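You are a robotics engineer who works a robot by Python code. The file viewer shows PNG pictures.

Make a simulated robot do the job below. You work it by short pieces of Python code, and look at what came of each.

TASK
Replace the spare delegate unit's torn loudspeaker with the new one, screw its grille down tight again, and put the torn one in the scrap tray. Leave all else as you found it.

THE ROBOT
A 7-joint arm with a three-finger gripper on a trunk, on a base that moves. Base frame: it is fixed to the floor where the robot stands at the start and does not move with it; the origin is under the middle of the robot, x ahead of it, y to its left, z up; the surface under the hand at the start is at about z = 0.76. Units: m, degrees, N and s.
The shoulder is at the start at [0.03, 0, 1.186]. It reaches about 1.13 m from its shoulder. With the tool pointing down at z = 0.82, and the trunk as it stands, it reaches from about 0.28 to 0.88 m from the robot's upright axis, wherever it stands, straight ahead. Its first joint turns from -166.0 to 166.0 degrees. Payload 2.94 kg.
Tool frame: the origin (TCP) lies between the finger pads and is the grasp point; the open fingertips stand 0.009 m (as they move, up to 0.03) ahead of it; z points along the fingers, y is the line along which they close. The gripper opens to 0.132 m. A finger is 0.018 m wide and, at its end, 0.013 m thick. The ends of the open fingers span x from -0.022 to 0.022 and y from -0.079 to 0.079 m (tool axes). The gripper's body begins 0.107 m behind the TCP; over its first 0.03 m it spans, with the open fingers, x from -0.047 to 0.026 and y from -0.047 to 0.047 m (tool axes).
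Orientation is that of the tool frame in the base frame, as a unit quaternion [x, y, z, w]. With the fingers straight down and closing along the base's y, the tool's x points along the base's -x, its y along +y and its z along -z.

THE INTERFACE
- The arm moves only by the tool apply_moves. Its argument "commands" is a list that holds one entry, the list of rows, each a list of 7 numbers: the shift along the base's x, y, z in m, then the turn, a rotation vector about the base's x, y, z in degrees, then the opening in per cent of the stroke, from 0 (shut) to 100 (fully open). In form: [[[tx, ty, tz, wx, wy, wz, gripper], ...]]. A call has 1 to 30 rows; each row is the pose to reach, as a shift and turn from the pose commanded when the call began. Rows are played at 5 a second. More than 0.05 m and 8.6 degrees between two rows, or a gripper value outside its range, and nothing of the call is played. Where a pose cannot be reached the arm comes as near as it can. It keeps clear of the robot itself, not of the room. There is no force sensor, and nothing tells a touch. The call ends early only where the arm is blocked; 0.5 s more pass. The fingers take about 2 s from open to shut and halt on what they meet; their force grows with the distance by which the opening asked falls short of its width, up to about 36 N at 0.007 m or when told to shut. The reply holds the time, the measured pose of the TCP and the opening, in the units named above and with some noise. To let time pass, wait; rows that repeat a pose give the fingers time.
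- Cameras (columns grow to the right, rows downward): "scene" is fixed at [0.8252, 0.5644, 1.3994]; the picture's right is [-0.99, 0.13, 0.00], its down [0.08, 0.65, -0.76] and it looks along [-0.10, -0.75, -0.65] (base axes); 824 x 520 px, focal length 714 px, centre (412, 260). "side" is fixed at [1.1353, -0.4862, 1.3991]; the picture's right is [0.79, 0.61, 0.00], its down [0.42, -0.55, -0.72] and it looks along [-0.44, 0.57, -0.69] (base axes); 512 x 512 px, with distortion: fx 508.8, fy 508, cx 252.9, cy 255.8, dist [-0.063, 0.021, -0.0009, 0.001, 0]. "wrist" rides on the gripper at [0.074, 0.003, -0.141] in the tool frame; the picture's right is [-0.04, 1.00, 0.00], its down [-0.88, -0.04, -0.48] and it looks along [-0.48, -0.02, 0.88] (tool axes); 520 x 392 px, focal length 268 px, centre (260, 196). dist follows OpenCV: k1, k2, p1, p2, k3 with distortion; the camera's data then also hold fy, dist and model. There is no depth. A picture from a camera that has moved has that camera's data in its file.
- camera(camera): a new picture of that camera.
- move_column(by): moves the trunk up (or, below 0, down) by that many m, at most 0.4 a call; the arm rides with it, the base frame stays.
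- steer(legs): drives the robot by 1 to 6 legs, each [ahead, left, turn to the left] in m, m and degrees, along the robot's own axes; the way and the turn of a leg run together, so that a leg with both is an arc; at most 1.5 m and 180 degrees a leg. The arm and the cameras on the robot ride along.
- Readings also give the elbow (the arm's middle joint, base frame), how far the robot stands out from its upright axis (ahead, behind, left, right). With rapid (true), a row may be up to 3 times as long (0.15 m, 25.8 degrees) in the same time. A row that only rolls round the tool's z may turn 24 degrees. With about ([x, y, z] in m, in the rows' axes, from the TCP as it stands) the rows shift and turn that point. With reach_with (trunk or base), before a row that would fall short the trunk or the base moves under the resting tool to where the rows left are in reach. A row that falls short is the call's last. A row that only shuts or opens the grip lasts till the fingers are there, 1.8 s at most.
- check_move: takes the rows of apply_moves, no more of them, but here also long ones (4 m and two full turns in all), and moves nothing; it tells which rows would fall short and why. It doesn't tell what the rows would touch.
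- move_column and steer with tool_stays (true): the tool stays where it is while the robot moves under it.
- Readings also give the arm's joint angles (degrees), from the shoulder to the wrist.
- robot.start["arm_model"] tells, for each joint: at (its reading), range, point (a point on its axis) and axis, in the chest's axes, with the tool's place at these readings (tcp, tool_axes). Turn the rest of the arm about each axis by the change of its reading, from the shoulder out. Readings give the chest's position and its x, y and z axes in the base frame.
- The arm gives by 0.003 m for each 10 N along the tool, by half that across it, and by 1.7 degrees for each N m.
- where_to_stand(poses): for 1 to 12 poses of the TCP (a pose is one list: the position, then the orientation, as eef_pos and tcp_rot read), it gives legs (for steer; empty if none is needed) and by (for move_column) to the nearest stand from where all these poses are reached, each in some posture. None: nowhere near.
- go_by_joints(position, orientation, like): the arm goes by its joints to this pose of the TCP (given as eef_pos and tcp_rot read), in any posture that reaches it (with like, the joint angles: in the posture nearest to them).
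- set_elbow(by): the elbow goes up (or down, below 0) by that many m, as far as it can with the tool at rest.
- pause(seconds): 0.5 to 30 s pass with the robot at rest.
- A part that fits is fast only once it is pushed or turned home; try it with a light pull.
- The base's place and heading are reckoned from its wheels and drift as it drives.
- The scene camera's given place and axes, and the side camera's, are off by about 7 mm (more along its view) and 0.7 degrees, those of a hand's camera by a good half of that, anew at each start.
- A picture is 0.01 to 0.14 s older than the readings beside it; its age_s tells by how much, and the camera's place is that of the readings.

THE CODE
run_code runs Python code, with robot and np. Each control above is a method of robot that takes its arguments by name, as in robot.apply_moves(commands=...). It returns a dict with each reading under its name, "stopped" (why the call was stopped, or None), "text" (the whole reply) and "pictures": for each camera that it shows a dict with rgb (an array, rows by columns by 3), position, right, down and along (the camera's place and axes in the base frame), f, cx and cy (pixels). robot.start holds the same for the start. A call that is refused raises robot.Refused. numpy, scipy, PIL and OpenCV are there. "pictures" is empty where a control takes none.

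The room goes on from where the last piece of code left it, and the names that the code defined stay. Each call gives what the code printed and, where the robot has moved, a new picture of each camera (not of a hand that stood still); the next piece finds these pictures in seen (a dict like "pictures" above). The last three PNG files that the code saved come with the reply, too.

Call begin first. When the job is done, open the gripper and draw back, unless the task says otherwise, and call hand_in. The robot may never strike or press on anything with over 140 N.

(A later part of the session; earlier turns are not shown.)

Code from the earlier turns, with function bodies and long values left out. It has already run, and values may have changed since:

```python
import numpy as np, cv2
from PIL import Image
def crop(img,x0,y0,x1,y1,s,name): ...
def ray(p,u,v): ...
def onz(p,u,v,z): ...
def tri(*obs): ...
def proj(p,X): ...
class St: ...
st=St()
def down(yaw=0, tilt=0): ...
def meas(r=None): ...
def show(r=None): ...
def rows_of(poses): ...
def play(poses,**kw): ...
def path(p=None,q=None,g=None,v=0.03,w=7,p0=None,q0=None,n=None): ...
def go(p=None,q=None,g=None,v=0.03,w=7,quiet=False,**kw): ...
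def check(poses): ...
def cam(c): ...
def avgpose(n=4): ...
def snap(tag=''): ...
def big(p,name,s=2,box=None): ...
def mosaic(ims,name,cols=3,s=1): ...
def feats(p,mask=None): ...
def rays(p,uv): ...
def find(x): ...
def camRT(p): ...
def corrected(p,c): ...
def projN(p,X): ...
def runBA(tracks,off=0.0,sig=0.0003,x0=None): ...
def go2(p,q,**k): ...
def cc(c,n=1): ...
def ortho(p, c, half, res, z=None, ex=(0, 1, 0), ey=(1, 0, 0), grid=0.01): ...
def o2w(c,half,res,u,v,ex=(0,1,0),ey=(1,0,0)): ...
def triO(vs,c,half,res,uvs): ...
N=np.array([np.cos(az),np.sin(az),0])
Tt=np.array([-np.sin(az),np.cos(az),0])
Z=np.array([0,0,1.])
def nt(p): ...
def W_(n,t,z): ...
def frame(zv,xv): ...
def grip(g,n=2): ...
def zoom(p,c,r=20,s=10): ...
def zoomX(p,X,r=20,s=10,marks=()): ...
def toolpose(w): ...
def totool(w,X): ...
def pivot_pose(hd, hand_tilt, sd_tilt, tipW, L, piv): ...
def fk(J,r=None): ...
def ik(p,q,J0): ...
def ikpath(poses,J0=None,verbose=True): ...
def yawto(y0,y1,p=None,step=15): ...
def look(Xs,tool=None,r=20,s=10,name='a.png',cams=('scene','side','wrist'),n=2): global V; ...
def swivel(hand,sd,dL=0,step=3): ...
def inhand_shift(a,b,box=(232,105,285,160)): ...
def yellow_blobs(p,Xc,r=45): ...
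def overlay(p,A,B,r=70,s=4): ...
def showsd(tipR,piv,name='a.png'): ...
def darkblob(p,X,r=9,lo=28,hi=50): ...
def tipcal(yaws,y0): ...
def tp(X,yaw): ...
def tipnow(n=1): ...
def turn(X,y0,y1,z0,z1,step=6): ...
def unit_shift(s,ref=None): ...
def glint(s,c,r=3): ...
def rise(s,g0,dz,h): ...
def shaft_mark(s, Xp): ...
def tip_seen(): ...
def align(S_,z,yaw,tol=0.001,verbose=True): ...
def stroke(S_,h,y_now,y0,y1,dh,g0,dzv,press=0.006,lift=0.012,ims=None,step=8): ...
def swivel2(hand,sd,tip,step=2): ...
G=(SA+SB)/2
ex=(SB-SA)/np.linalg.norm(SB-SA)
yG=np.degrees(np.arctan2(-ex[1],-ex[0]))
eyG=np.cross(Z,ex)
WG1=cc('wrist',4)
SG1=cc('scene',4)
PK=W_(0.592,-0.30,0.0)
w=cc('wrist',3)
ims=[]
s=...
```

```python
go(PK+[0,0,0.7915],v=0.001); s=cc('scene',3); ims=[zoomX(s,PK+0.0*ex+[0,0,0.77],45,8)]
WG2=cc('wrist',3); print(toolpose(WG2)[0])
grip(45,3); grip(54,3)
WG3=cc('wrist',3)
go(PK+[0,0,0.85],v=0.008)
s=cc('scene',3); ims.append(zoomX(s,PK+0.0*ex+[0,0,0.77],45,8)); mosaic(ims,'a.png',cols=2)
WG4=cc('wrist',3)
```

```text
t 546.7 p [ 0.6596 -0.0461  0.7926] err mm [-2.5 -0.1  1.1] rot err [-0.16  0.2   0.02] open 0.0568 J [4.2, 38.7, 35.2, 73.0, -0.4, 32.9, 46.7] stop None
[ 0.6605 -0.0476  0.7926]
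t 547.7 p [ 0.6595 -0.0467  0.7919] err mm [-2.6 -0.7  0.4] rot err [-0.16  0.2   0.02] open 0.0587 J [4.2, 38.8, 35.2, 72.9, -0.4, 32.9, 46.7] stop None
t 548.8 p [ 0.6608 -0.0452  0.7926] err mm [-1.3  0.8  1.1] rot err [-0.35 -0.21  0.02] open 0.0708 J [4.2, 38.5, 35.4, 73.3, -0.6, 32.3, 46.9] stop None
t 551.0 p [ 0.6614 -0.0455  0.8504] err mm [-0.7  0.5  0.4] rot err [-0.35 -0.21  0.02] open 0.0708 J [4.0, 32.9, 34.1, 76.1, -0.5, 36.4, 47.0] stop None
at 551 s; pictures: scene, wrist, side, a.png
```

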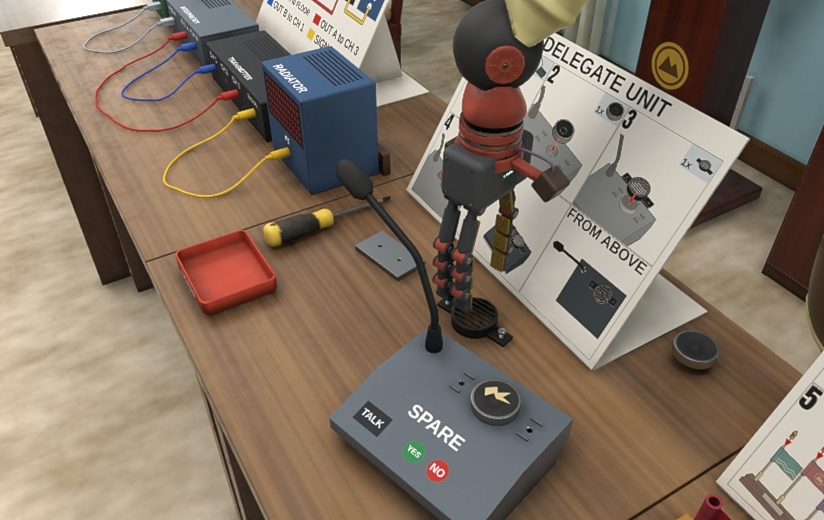

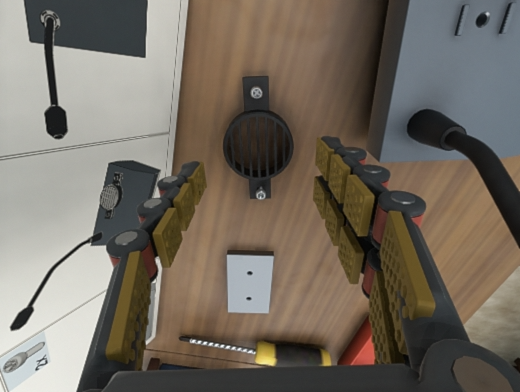

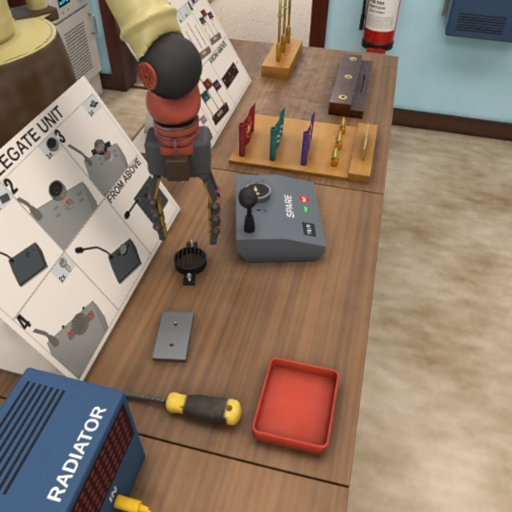

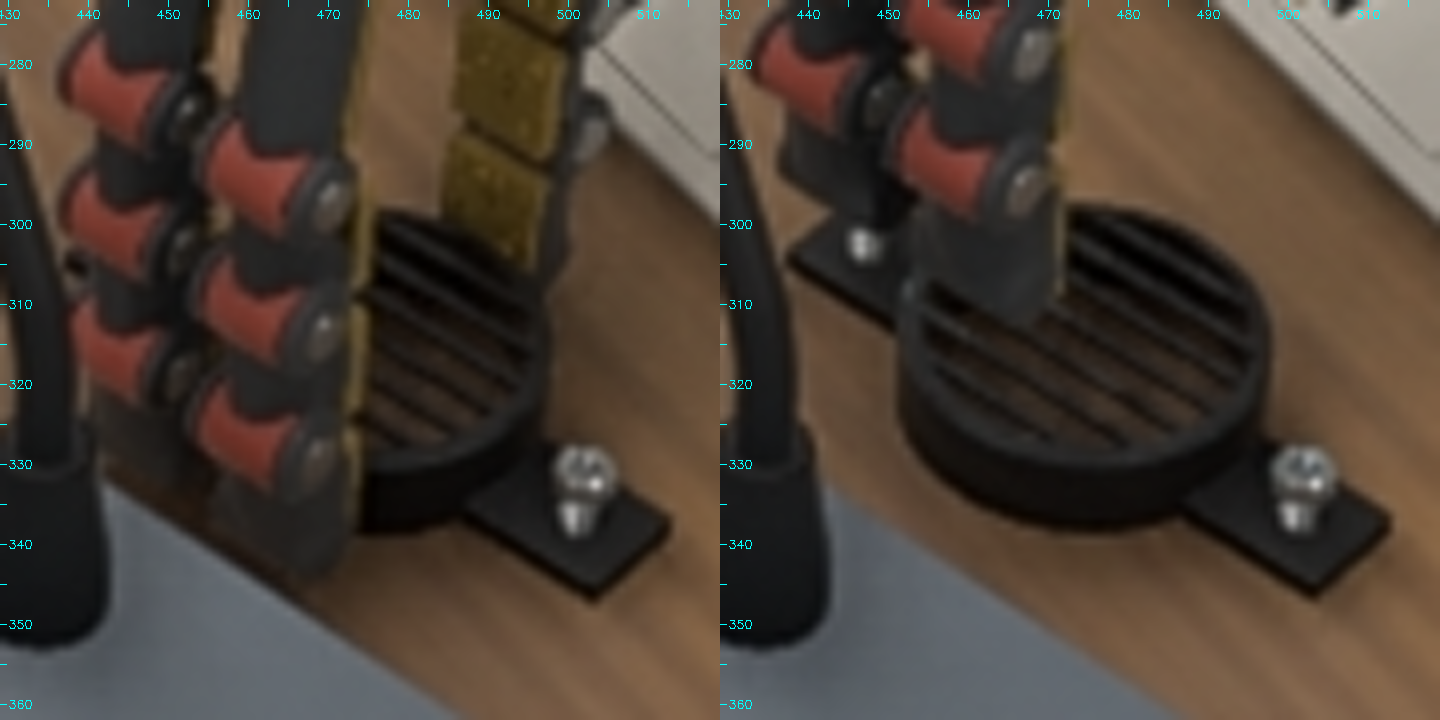

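```python
go(W_(0.585,-0.30,0.90),v=0.02,quiet=True)
go(W_(0.585,-0.16,0.90),v=0.02,quiet=True)
SOPEN=cc('scene',4)
go([G[0],G[1],0.88],down(yG),v=0.02)
w=cc('wrist',4); WS0=w
mosaic([ortho(w,[G[0],G[1],0.8146],0.06,0.00016,ex=-eyG,ey=-ex),ortho(w,[G[0],G[1],0.827],0.06,0.00016,ex=-eyG,ey=-ex)],'a.png',cols=2)
mosaic([ortho(SOPEN,[G[0],G[1],0.8146],0.06,0.00016,ex=-eyG,ey=-ex),ortho(SOPEN,[G[0],G[1],0.827],0.06,0.00016,ex=-eyG,ey=-ex)],'b.png',cols=2)
```

```text
t 556.2 p [0.6793 0.1243 0.8811] err mm [ 1.7 -1.9  1.1] rot err [-0.01  0.26  0.12] open 0.0708 J [-10.8, 34.4, 31.0, 72.5, 0.1, 42.0, 61.3] stop None
at 556 s; pictures: scene, wrist, side, a.png, b.png
```

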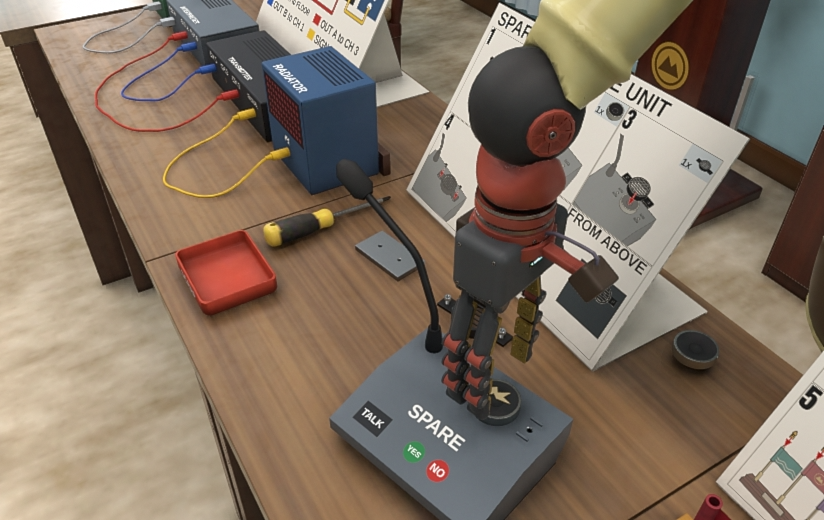

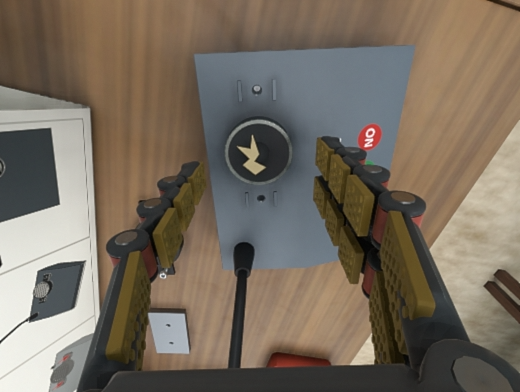

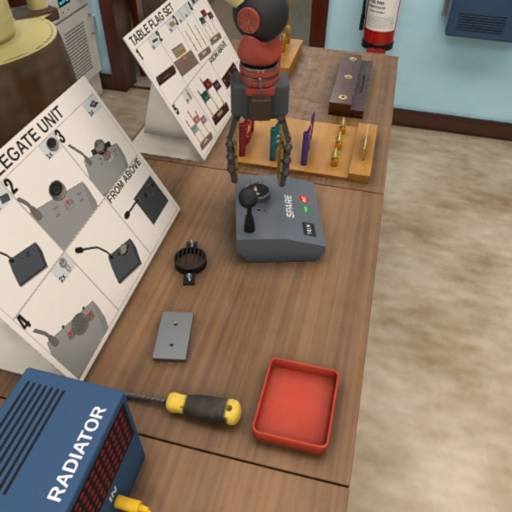

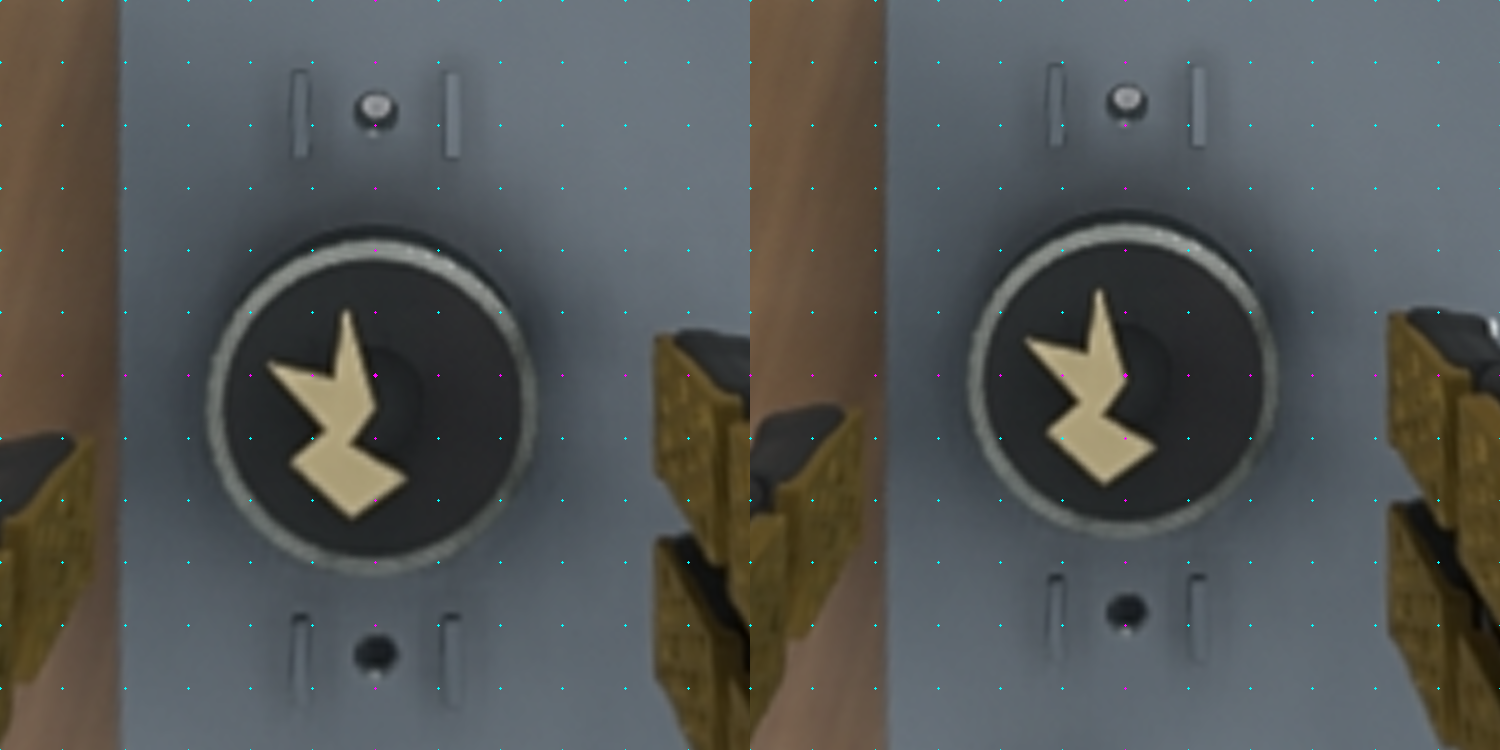

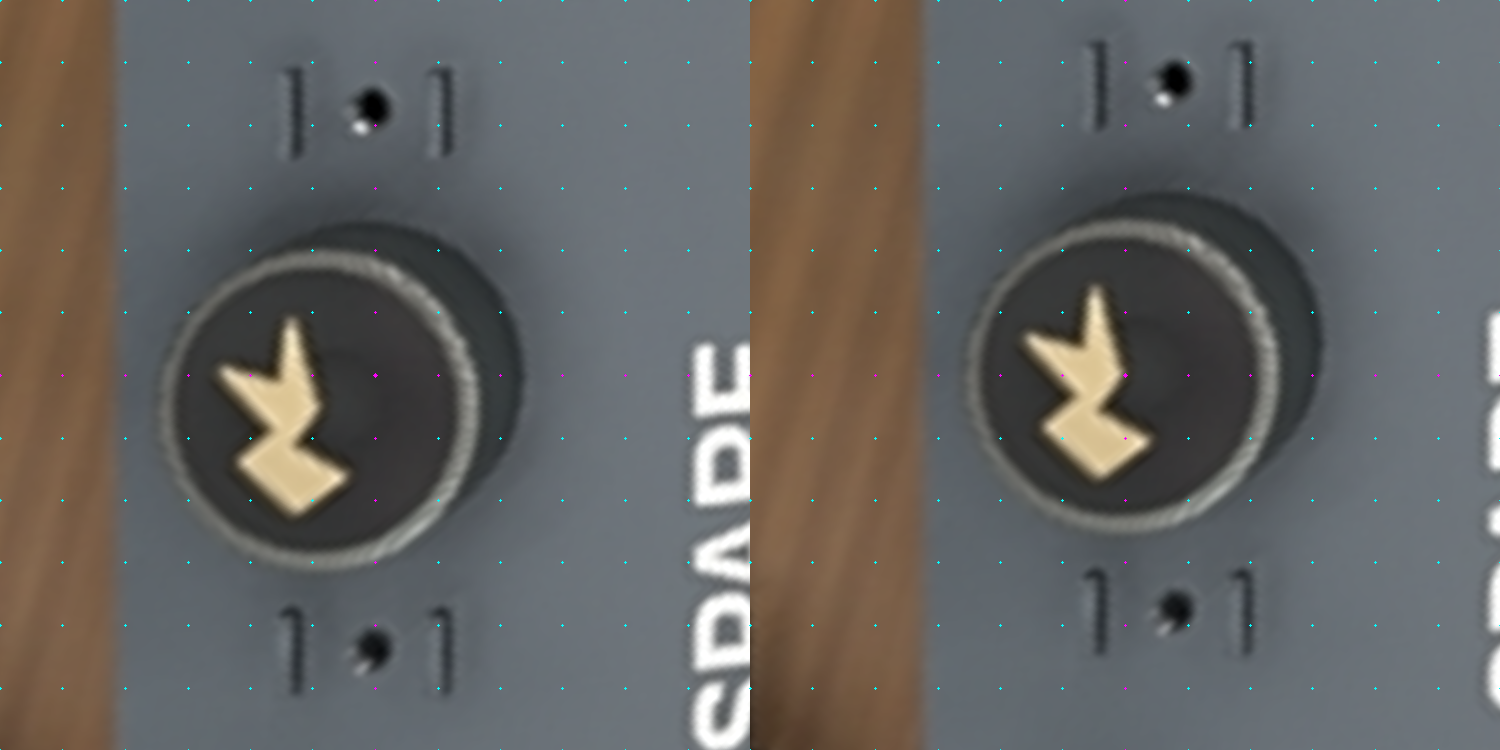

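```python
go([G[0],G[1],0.8455],down(yG),g=50,v=0.008)
grip(41,2); grip(33,4)
WS1=cc('wrist',4); SS1=cc('scene',4); print(toolpose(WS1)[0])
ims=[zoom(SS1,(496,402),60,4)[0]]
for z in (0.850,0.855,0.861):
    go([G[0],G[1],z],v=0.002); s=cc('scene',3); print(unit_shift(s)); ims.append(zoom(s,(496,402),60,4)[0])
    if abs(unit_shift(s)[0][1])>1.0: break
mosaic(ims,'a.png',cols=4,s=0.85)
```

```text
t 557.7 p [0.677  0.1256 0.8431] err mm [-0.6 -0.6 -2.4] rot err [-0.2  -0.16  0.12] open 0.0659 J [-11.0, 37.1, 32.2, 71.5, -0.3, 38.8, 61.8] stop None
t 558.6 p [0.6782 0.1252 0.8451] err mm [ 0.6 -1.  -0.4] rot err [-0.15 -0.05  0.12] open 0.054 J [-11.0, 37.2, 32.0, 71.3, -0.2, 39.0, 61.7] stop None
t 560.2 p [0.678  0.1251 0.8454] err mm [ 0.4 -1.1 -0.1] rot err [-0.1  -0.21  0.02] open 0.0496 J [-10.9, 37.2, 32.0, 71.3, -0.1, 39.1, 61.7] stop None
[0.6791 0.1245 0.8462]
t 561.1 p [0.6778 0.1251 0.8494] err mm [ 0.1 -1.1 -0.6] rot err [-0.2  -0.16  0.02] open 0.0496 J [-11.0, 36.5, 32.1, 71.8, -0.4, 39.1, 61.9] stop None
((-0.08, -0.04, 0.995), (-0.03, -0.1, 0.993))
t 562.1 p [0.6768 0.1275 0.8559] err mm [-0.9  1.3  0.9] rot err [-0.4  -0.32  0.12] open 0.0496 J [-11.2, 36.1, 31.9, 71.9, -0.6, 39.6, 62.2] stop None
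((-0.07, -0.04, 0.996), (-0.03, -0.09, 0.993))
t 563.7 p [0.6782 0.1262 0.8601] err mm [ 0.6  0.  -0.9] rot err [-0.26 -0.01  0.02] open 0.0496 J [-11.0, 35.7, 31.7, 72.1, -0.2, 40.2, 61.8] stop None
((-0.07, -0.04, 0.996), (-0.02, -0.09, 0.993))
at 564 s; pictures: scene, wrist, side, a.png
```

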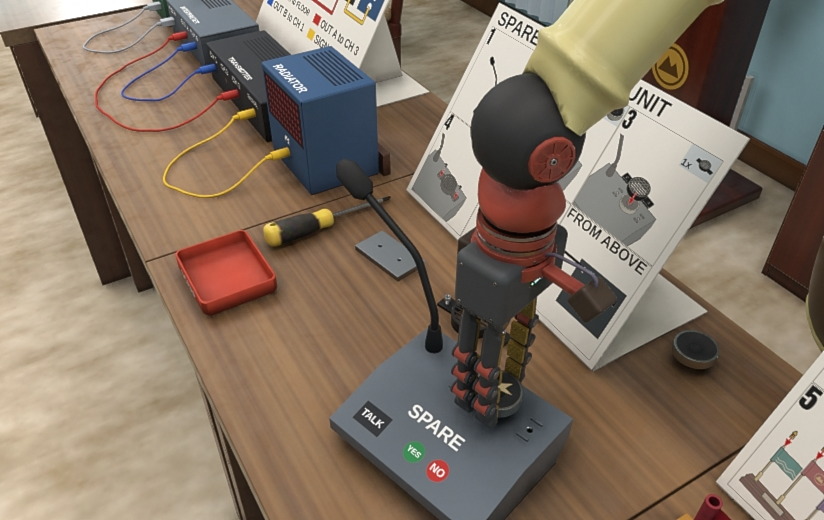

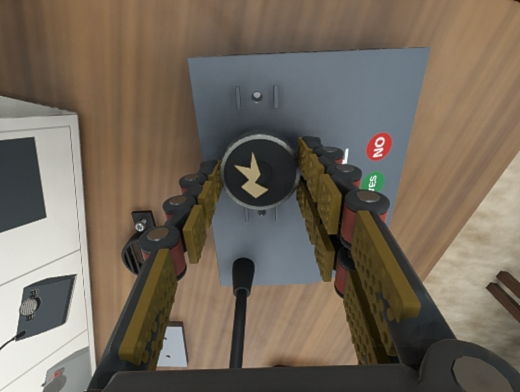

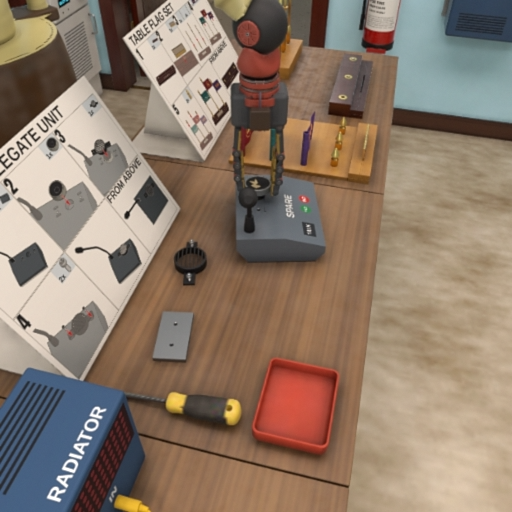

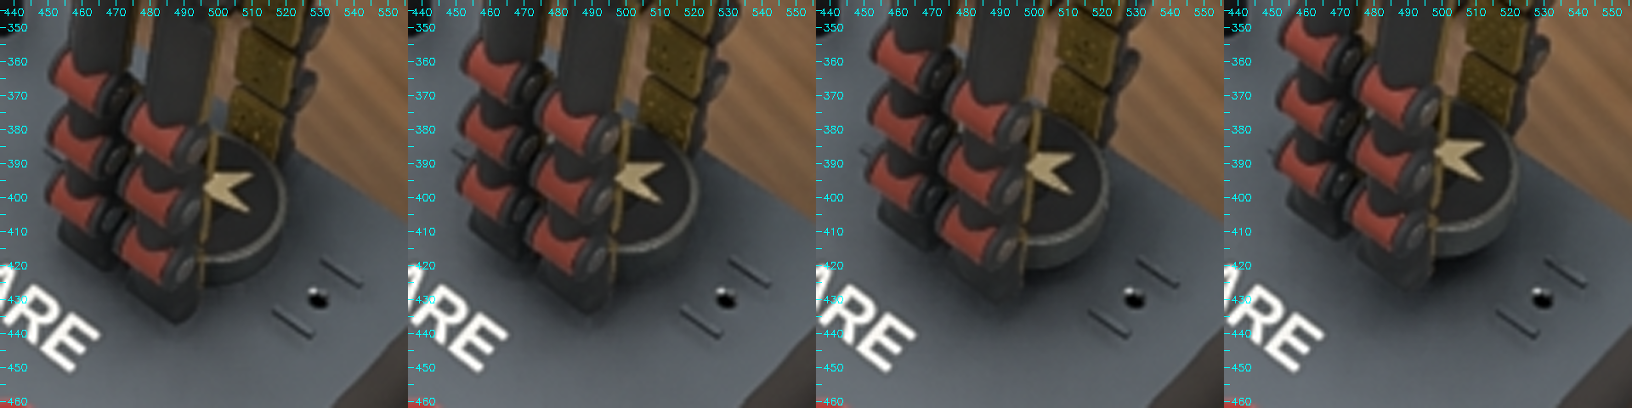

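```python
go([G[0],G[1],0.90],v=0.01,quiet=True)
go(W_(0.62,-0.147,1.0),v=0.025,quiet=True)
WH=cc('wrist',4); 
go(W_(0.62,-0.20,1.10),v=0.025,quiet=True)
SH=cc('scene',6)
mosaic([ortho(v,[G[0],G[1],0.8155],0.06,0.00016,ex=-eyG,ey=-ex) for v in (WH,SH)],'a.png',cols=2)
a=np.radians(25); qt=frame(np.sin(a)*N-np.cos(a)*Z,N)
TC=np.mean([[0.9503,-0.2412,0.78],[0.9044,-0.1358,0.78],[0.9903,-0.0979,0.78],[1.0349,-0.2016,0.78]],0); print(nt(TC))
spkT=np.array([0,0,0.0305])   # underside of the basket in the tool
pt=W_(0.822,nt(TC)[1],0.7625+0.0146)-qt.apply(spkT); print(nt(pt))
_=ikpath([(W_(0.62,-0.35,1.10),down(-157)),(W_(0.69,-0.53,1.08),qt),(pt+[0,0,0.06],qt),(pt,qt)])
check([(W_(0.62,-0.35,1.10),down(-157),33),(W_(0.69,-0.53,1.08),qt,33),(pt+[0,0,0.06],qt,33),(pt,qt,33)])
```

```text
[ 0.8277 -0.5332  0.78  ]
[ 0.8091 -0.5332  0.8047]
[  7.  26.  21.  69.   0.  64. 150.] elbow [ 0.28 -0.16  1.51] wrist [ 0.62 -0.35  1.37] err 0.0
[ 21.  40.  19.  54.  22.  51. 125.] elbow [ 0.29 -0.26  1.44] wrist [ 0.58 -0.53  1.32] err 0.0
[ 15.  79.   6.  26.  20.  51. 132.] elbow [ 0.38 -0.29  1.22] wrist [ 0.7  -0.53  1.11] err 0.0
[ 15.  88.   3.  21.  20.  50. 132.] elbow [ 0.38 -0.29  1.16] wrist [ 0.7  -0.53  1.05] err 0.0
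every row is in reach
at 568 s; pictures: scene, wrist, side, a.png
```

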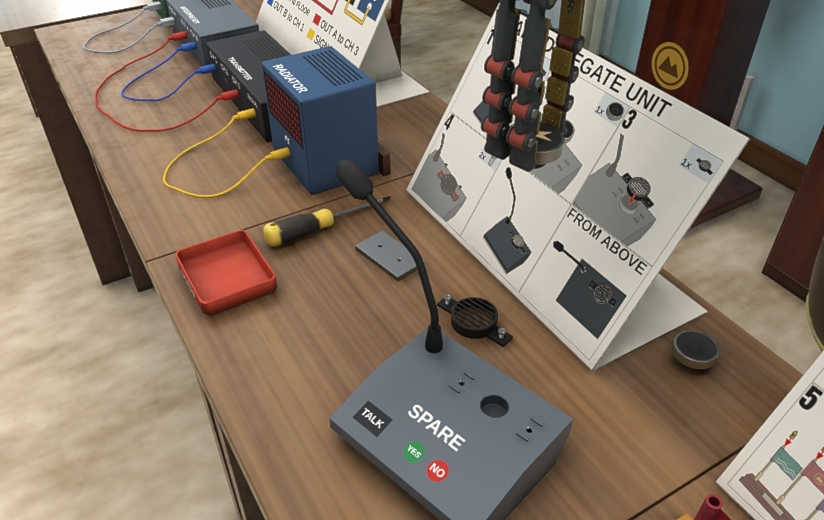

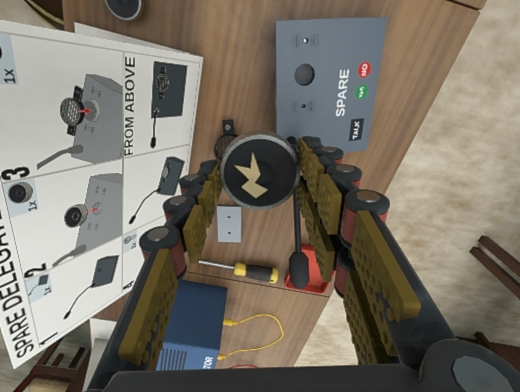

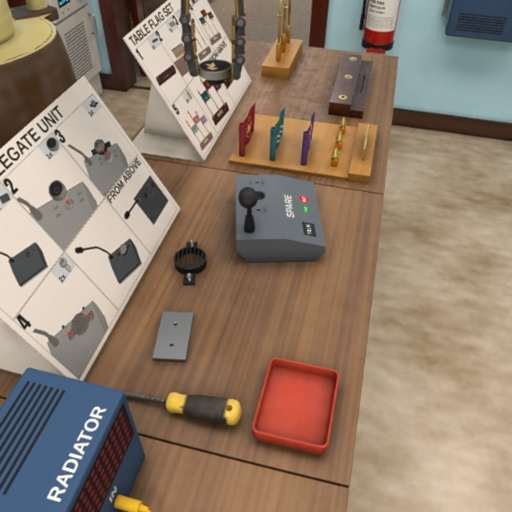

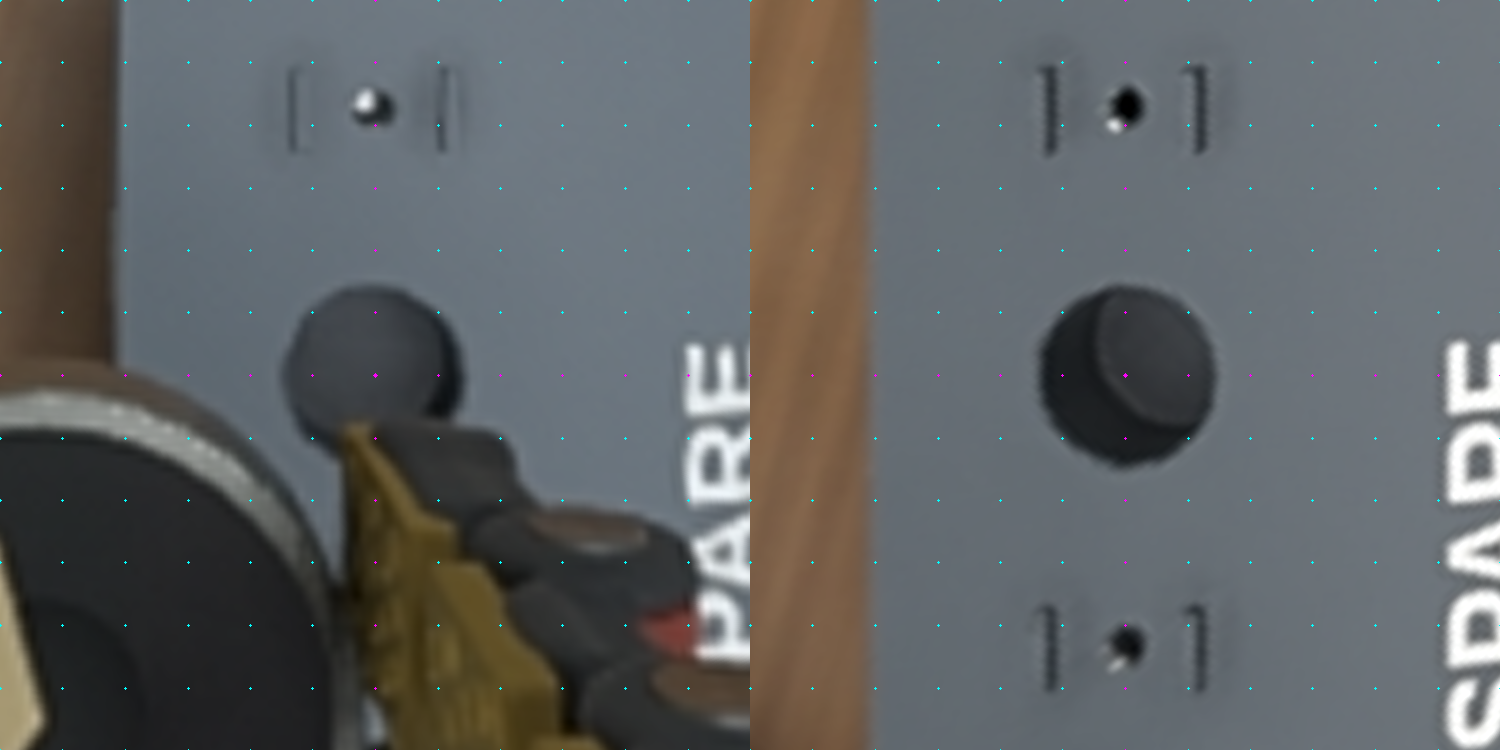

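```python
a=np.radians(28); qt=frame(np.sin(a)*N-np.cos(a)*Z,N)
low=0.012*np.cos(a)+0.0135*np.sin(a)
pt=W_(0.820,nt(TC)[1],0.7625+low)-qt.apply(spkT); print(nt(pt))
go(W_(0.62,-0.35,1.10),down(-157),quiet=True)
go(W_(0.69,-0.533,1.08),qt,quiet=True)
go(pt+[0,0,0.045],qt,v=0.02); print(st.last['elbow'])
w=cc('wrist',2); big(w,'a.png')
```

```text
[ 0.8057 -0.5332  0.8064]
t 578.5 p [ 0.9497 -0.178   0.8517] err mm [ 0.  -0.3  0.3] rot err [-0.06  0.11  0.16] open 0.0496 J [15.9, 72.2, 12.0, 32.1, 25.4, 43.6, 125.4] stop None
[0.4515, -0.1194, 1.242]
at 579 s; pictures: scene, wrist, side, a.png
```

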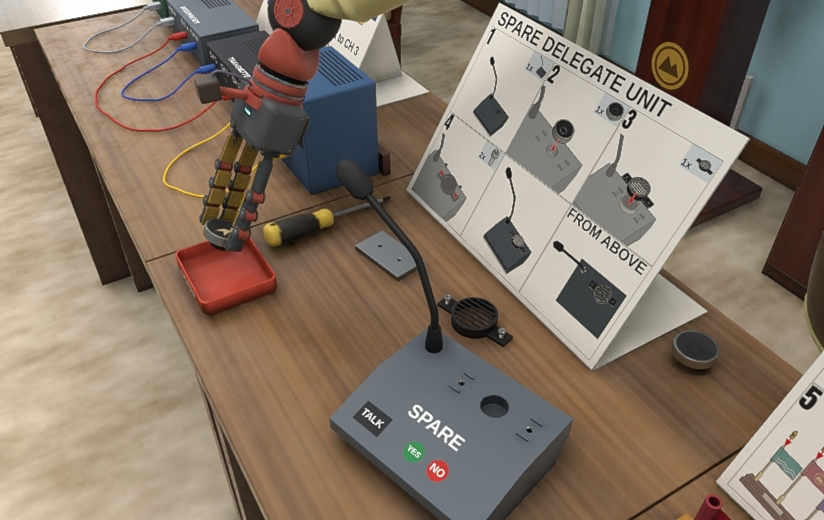

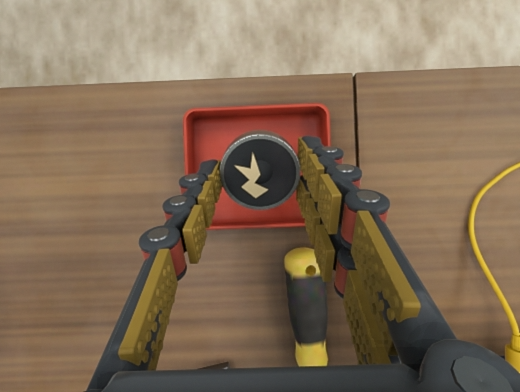

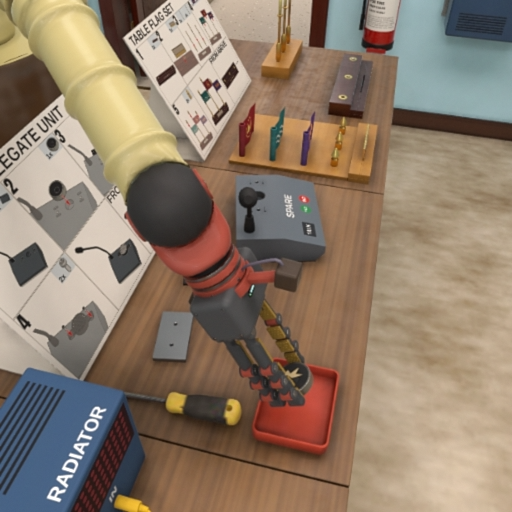

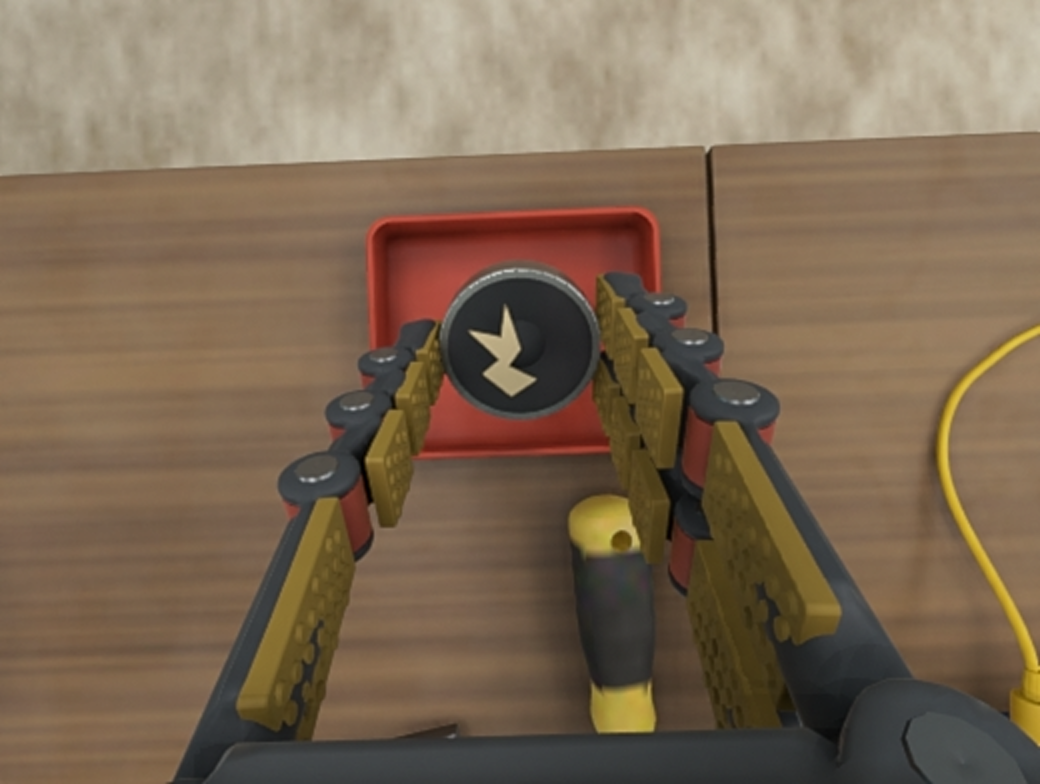

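```python
go(pt+[0,0,0.01],qt,v=0.008)
go(pt+[0,0,-0.001],qt,v=0.003); print(st.last['elbow'])
grip(40,3); grip(47,3)
go(pt+[0,0,0.02]-0.004*N,v=0.005,quiet=True)
go(pt+[0,0,0.08]-0.03*N,v=0.015)
w=cc('wrist',2); big(w,'a.png'); s=cc('scene',2); Image.fromarray(zoom(s,(227,270),60,6)[0]).save('b.png')
```

```text
t 580.5 p [ 0.9499 -0.179   0.8177] err mm [ 0.2 -1.3  1.3] rot err [0.02 0.13 0.29] open 0.0496 J [15.9, 76.0, 11.4, 30.1, 26.0, 42.7, 124.7] stop None
t 581.8 p [ 0.9501 -0.1784  0.8048] err mm [ 0.4 -0.7 -0.6] rot err [0.02 0.13 0.29] open 0.0496 J [15.9, 77.4, 11.0, 29.2, 26.0, 42.5, 124.6] stop None
[0.459, -0.1239, 1.2074]
t 582.7 p [ 0.9505 -0.1783  0.8044] err mm [ 0.8 -0.6 -1. ] rot err [-0.06  0.11  0.16] open 0.0524 J [15.9, 77.8, 10.7, 28.9, 25.9, 42.8, 124.9] stop None
t 583.9 p [ 0.9501 -0.1782  0.8049] err mm [ 0.4 -0.5 -0.5] rot err [0.02 0.13 0.29] open 0.0623 J [15.9, 77.8, 10.7, 28.9, 25.9, 42.9, 124.9] stop None
t 586.8 p [ 0.919  -0.1906  0.8864] err mm [-3.  -1.2  0. ] rot err [0.07 0.03 0.18] open 0.0623 J [17.3, 61.7, 17.1, 41.3, 27.8, 41.0, 121.4] stop None
at 587 s; pictures: scene, wrist, side, a.png, b.png
```

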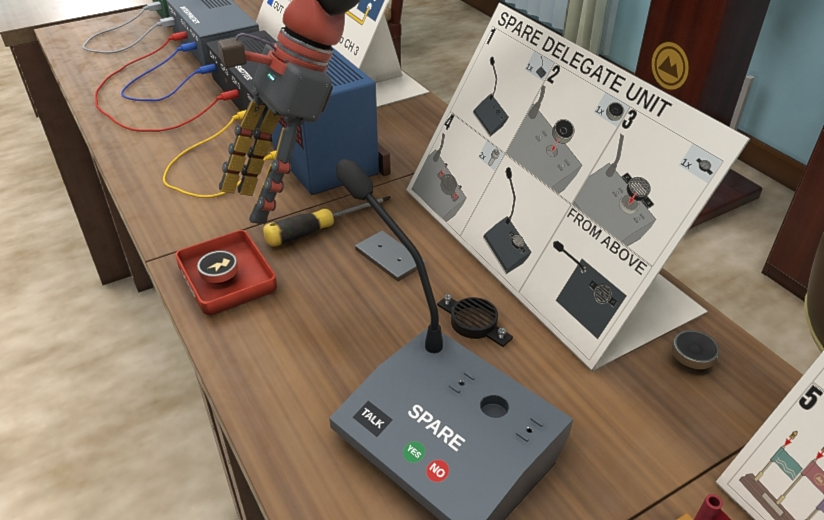

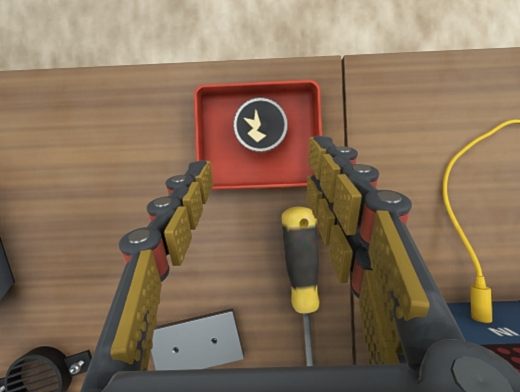

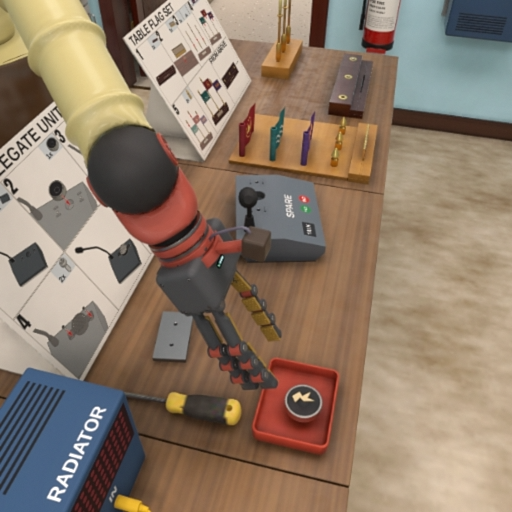

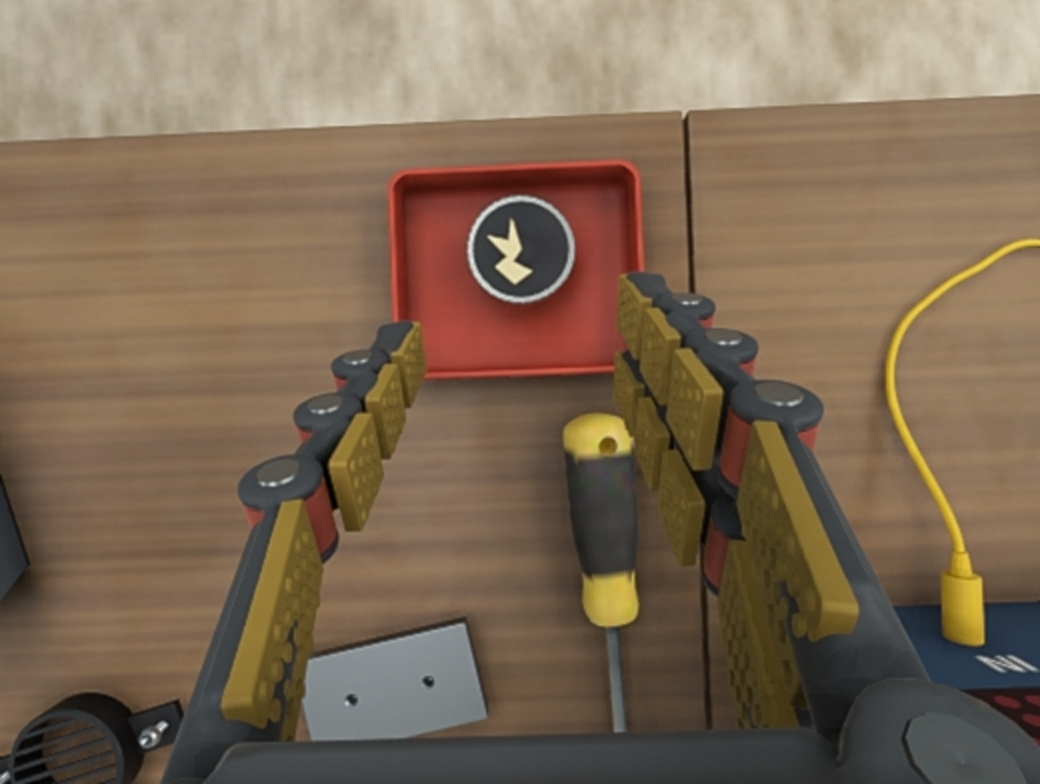

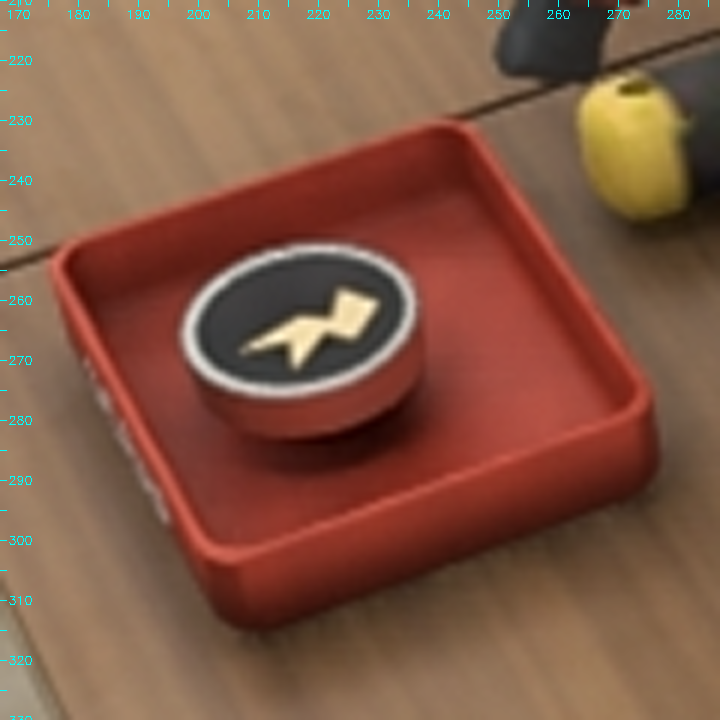

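```python
go(W_(0.68,-0.533,1.10),qt,quiet=True)
go(W_(0.60,-0.30,1.14),down(-120),quiet=True)
go(W_(0.55,-0.12,1.14),down(-30),quiet=True)
NS=np.array([0.4197,0.0483,0.778])
a=np.radians(11); qn=frame(-np.sin(a)*Tt-np.cos(a)*Z,-N)
pn=NS-qn.apply([0,0,0.022]); print(nt(pn),nt(pn+qn.apply([0,0.025,0.03])),nt(pn+qn.apply([0,-0.025,0.03])))
_=ikpath([(pn+qn.apply([0,0,-0.30]),qn),(pn+qn.apply([0,0,-0.15]),qn),(pn,qn)])
go(pn+qn.apply([0,0,-0.30]),qn,g=50)
w=cc('wrist',2); big(w,'a.png')
```

```text
[ 0.4054 -0.1146  0.7996] [ 0.4054 -0.0958  0.7654] [ 0.4054 -0.1449  0.7749]
[-23. -15.  31. 117. -15.  48.  11.] elbow [ 0.08 -0.01  1.61] wrist [ 0.41 -0.01  1.36] err 0.0
[-19.  -5.  44. 114. -24.  28.  18.] elbow [ 0.18 -0.02  1.56] wrist [ 0.41 -0.03  1.21] err 0.0
[-15.   5.  65.  97. -42.  16.  33.] elbow [ 0.27 -0.04  1.45] wrist [ 0.41 -0.06  1.06] err 0.0
t 598.3 p [0.394  0.1042 1.0958] err mm [-1.8 -0.7  1.7] rot err [-0.02  0.02  0.17] open 0.0663 J [-23.6, -15.6, 31.4, 117.1, -14.9, 48.0, 10.9] stop None
at 598 s; pictures: scene, wrist, side, a.png
```

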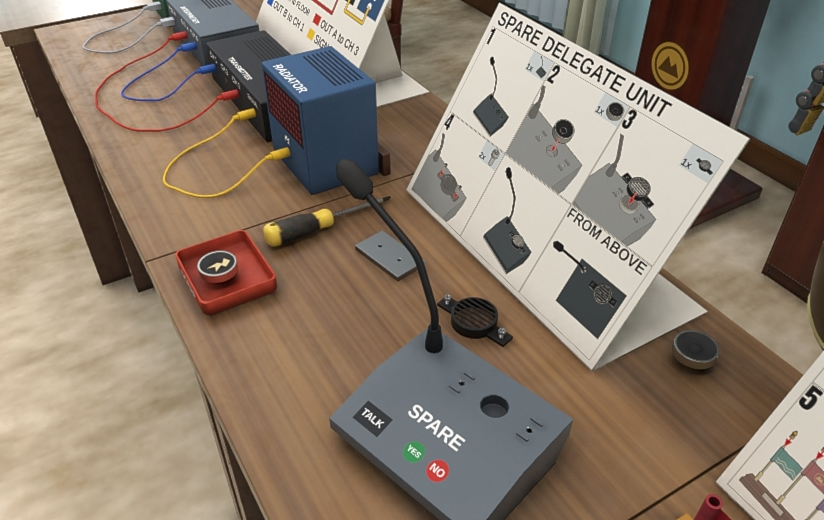

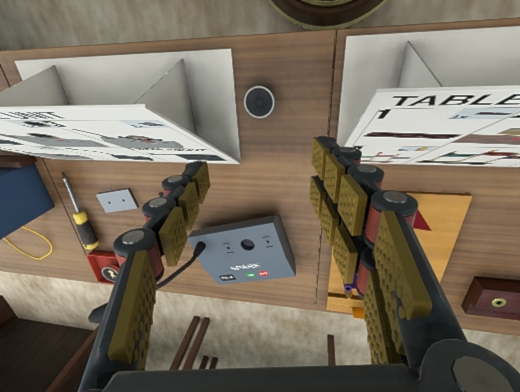

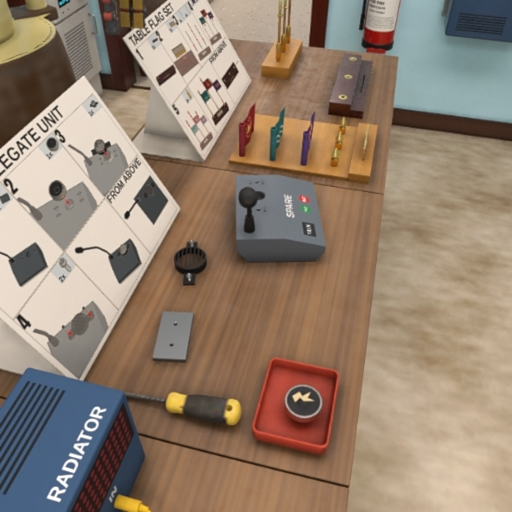

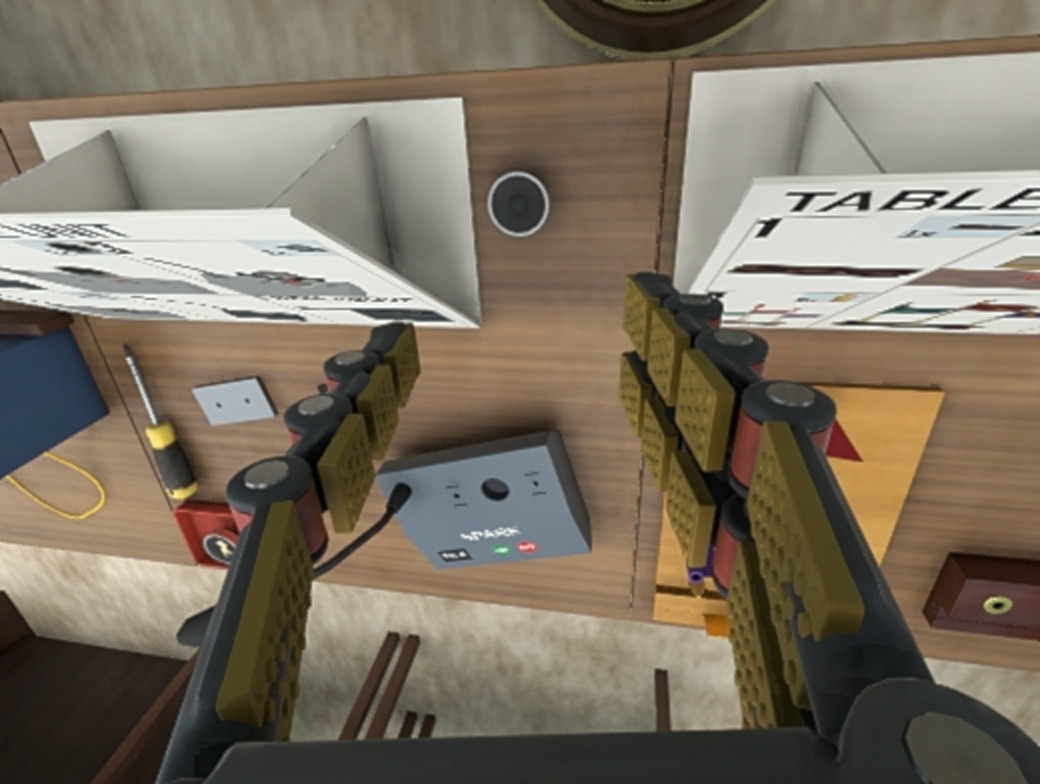

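```python
print(nt(onz(w,377,90,1.025)),nt(onz(w,145.5,105,1.025)),nt(onz(w,259.3,102,0.784)),onz(w,259.3,102,0.784))
a=np.radians(10); qn=frame(-np.sin(a)*Tt-np.cos(a)*Z,-N)
pn=NS-qn.apply([0,0,0.022])
go(pn+qn.apply([0,0,-0.15]),qn,v=0.02)
go(pn+qn.apply([0,0,-0.05]),qn,v=0.015)
w=cc('wrist',3); Image.fromarray(ortho(w,[NS[0],NS[1],0.784],0.06,0.00016,ex=Tt,ey=N)).save('a.png')
```

```text
[0.3588 0.0091 1.025 ] [ 0.367 -0.165  1.025] [ 0.4032 -0.1193  0.784 ] [0.4179 0.047  0.784 ]
t 600.4 p [0.408  0.077  0.9488] err mm [-0.1  1.2  1.4] rot err [-0.06  0.   -0.21] open 0.0663 J [-18.4, -5.2, 43.5, 114.9, -22.2, 27.6, 15.4] stop None
t 602.2 p [0.4149 0.0581 0.851 ] err mm [ 0.1 -1.7  2.1] rot err [-0.06  0.   -0.21] open 0.0663 J [-15.5, 2.1, 55.4, 106.1, -34.7, 17.8, 26.0] stop None
at 602 s; pictures: scene, wrist, side, a.png
```

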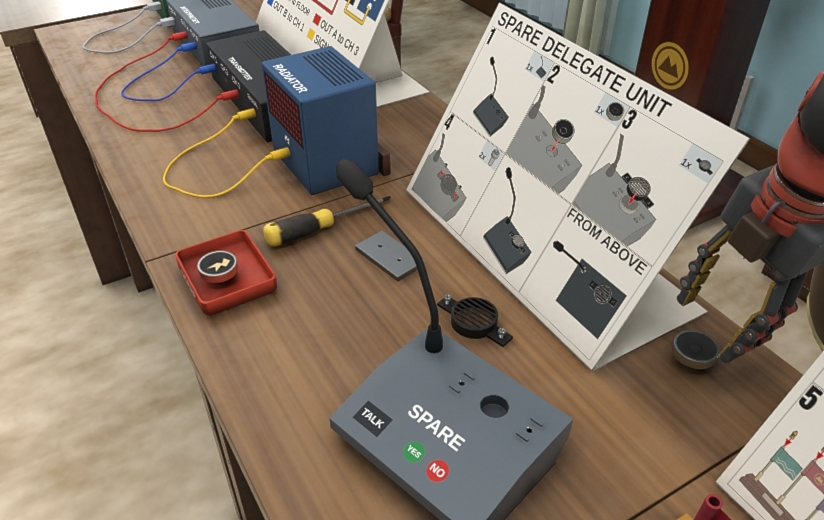

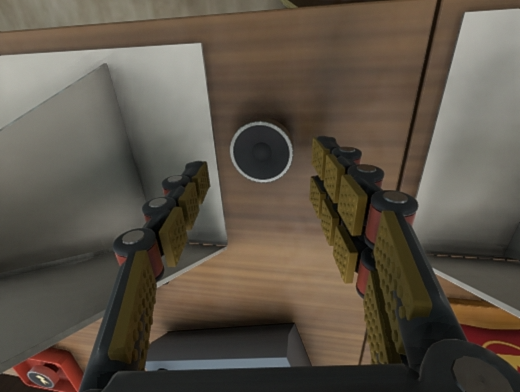

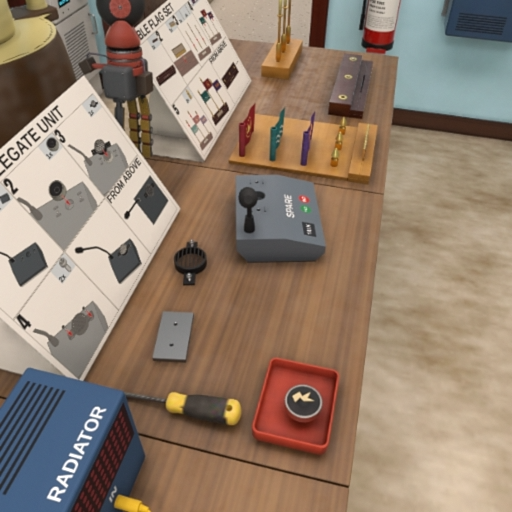

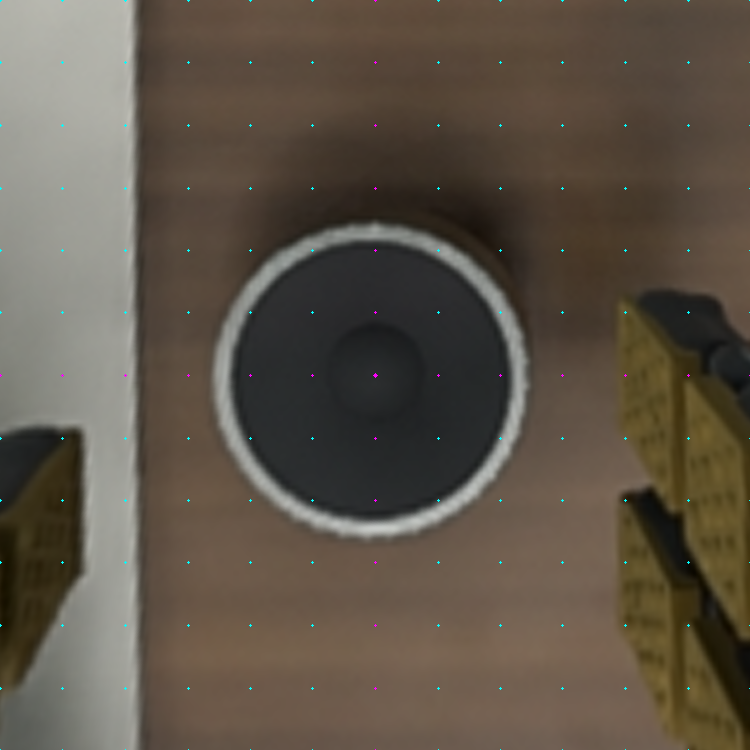

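```python
go(pn+[0,0,0.0005],qn,g=47,v=0.008)
grip(42,2); grip(34,4)
go(pn+qn.apply([0,0,-0.03]),qn,v=0.006)
w=cc('wrist',3); s=cc('scene',3)
mosaic([zoomX(s,NS+[0,0,0.03],45,7),zoom(w,(260,170),63,5)[0]],'a.png',cols=2)
```

```text
t 604.6 p [0.4169 0.0505 0.8021] err mm [-1.3 -1.3  1.9] rot err [-0.18 -0.08  0.51] open 0.0623 J [-14.3, 4.6, 63.3, 98.9, -41.6, 15.2, 31.5] stop None
t 605.6 p [0.4167 0.0505 0.8023] err mm [-1.5 -1.3  2.1] rot err [-0.32  0.01  0.5 ] open 0.0551 J [-14.3, 4.6, 63.2, 98.9, -41.5, 15.3, 31.4] stop None
t 607.2 p [0.4163 0.0505 0.8035] err mm [-1.9 -1.3  3.3] rot err [0.03 0.07 0.37] open 0.0506 J [-14.1, 4.8, 62.7, 99.4, -41.1, 14.9, 30.8] stop None
t 608.6 p [0.4152 0.0565 0.8299] err mm [-1.  -0.1  0.7] rot err [0.01 0.19 0.36] open 0.0506 J [-14.9, 3.6, 57.9, 103.7, -36.7, 16.4, 27.1] stop None
at 609 s; pictures: scene, wrist, side, a.png
```

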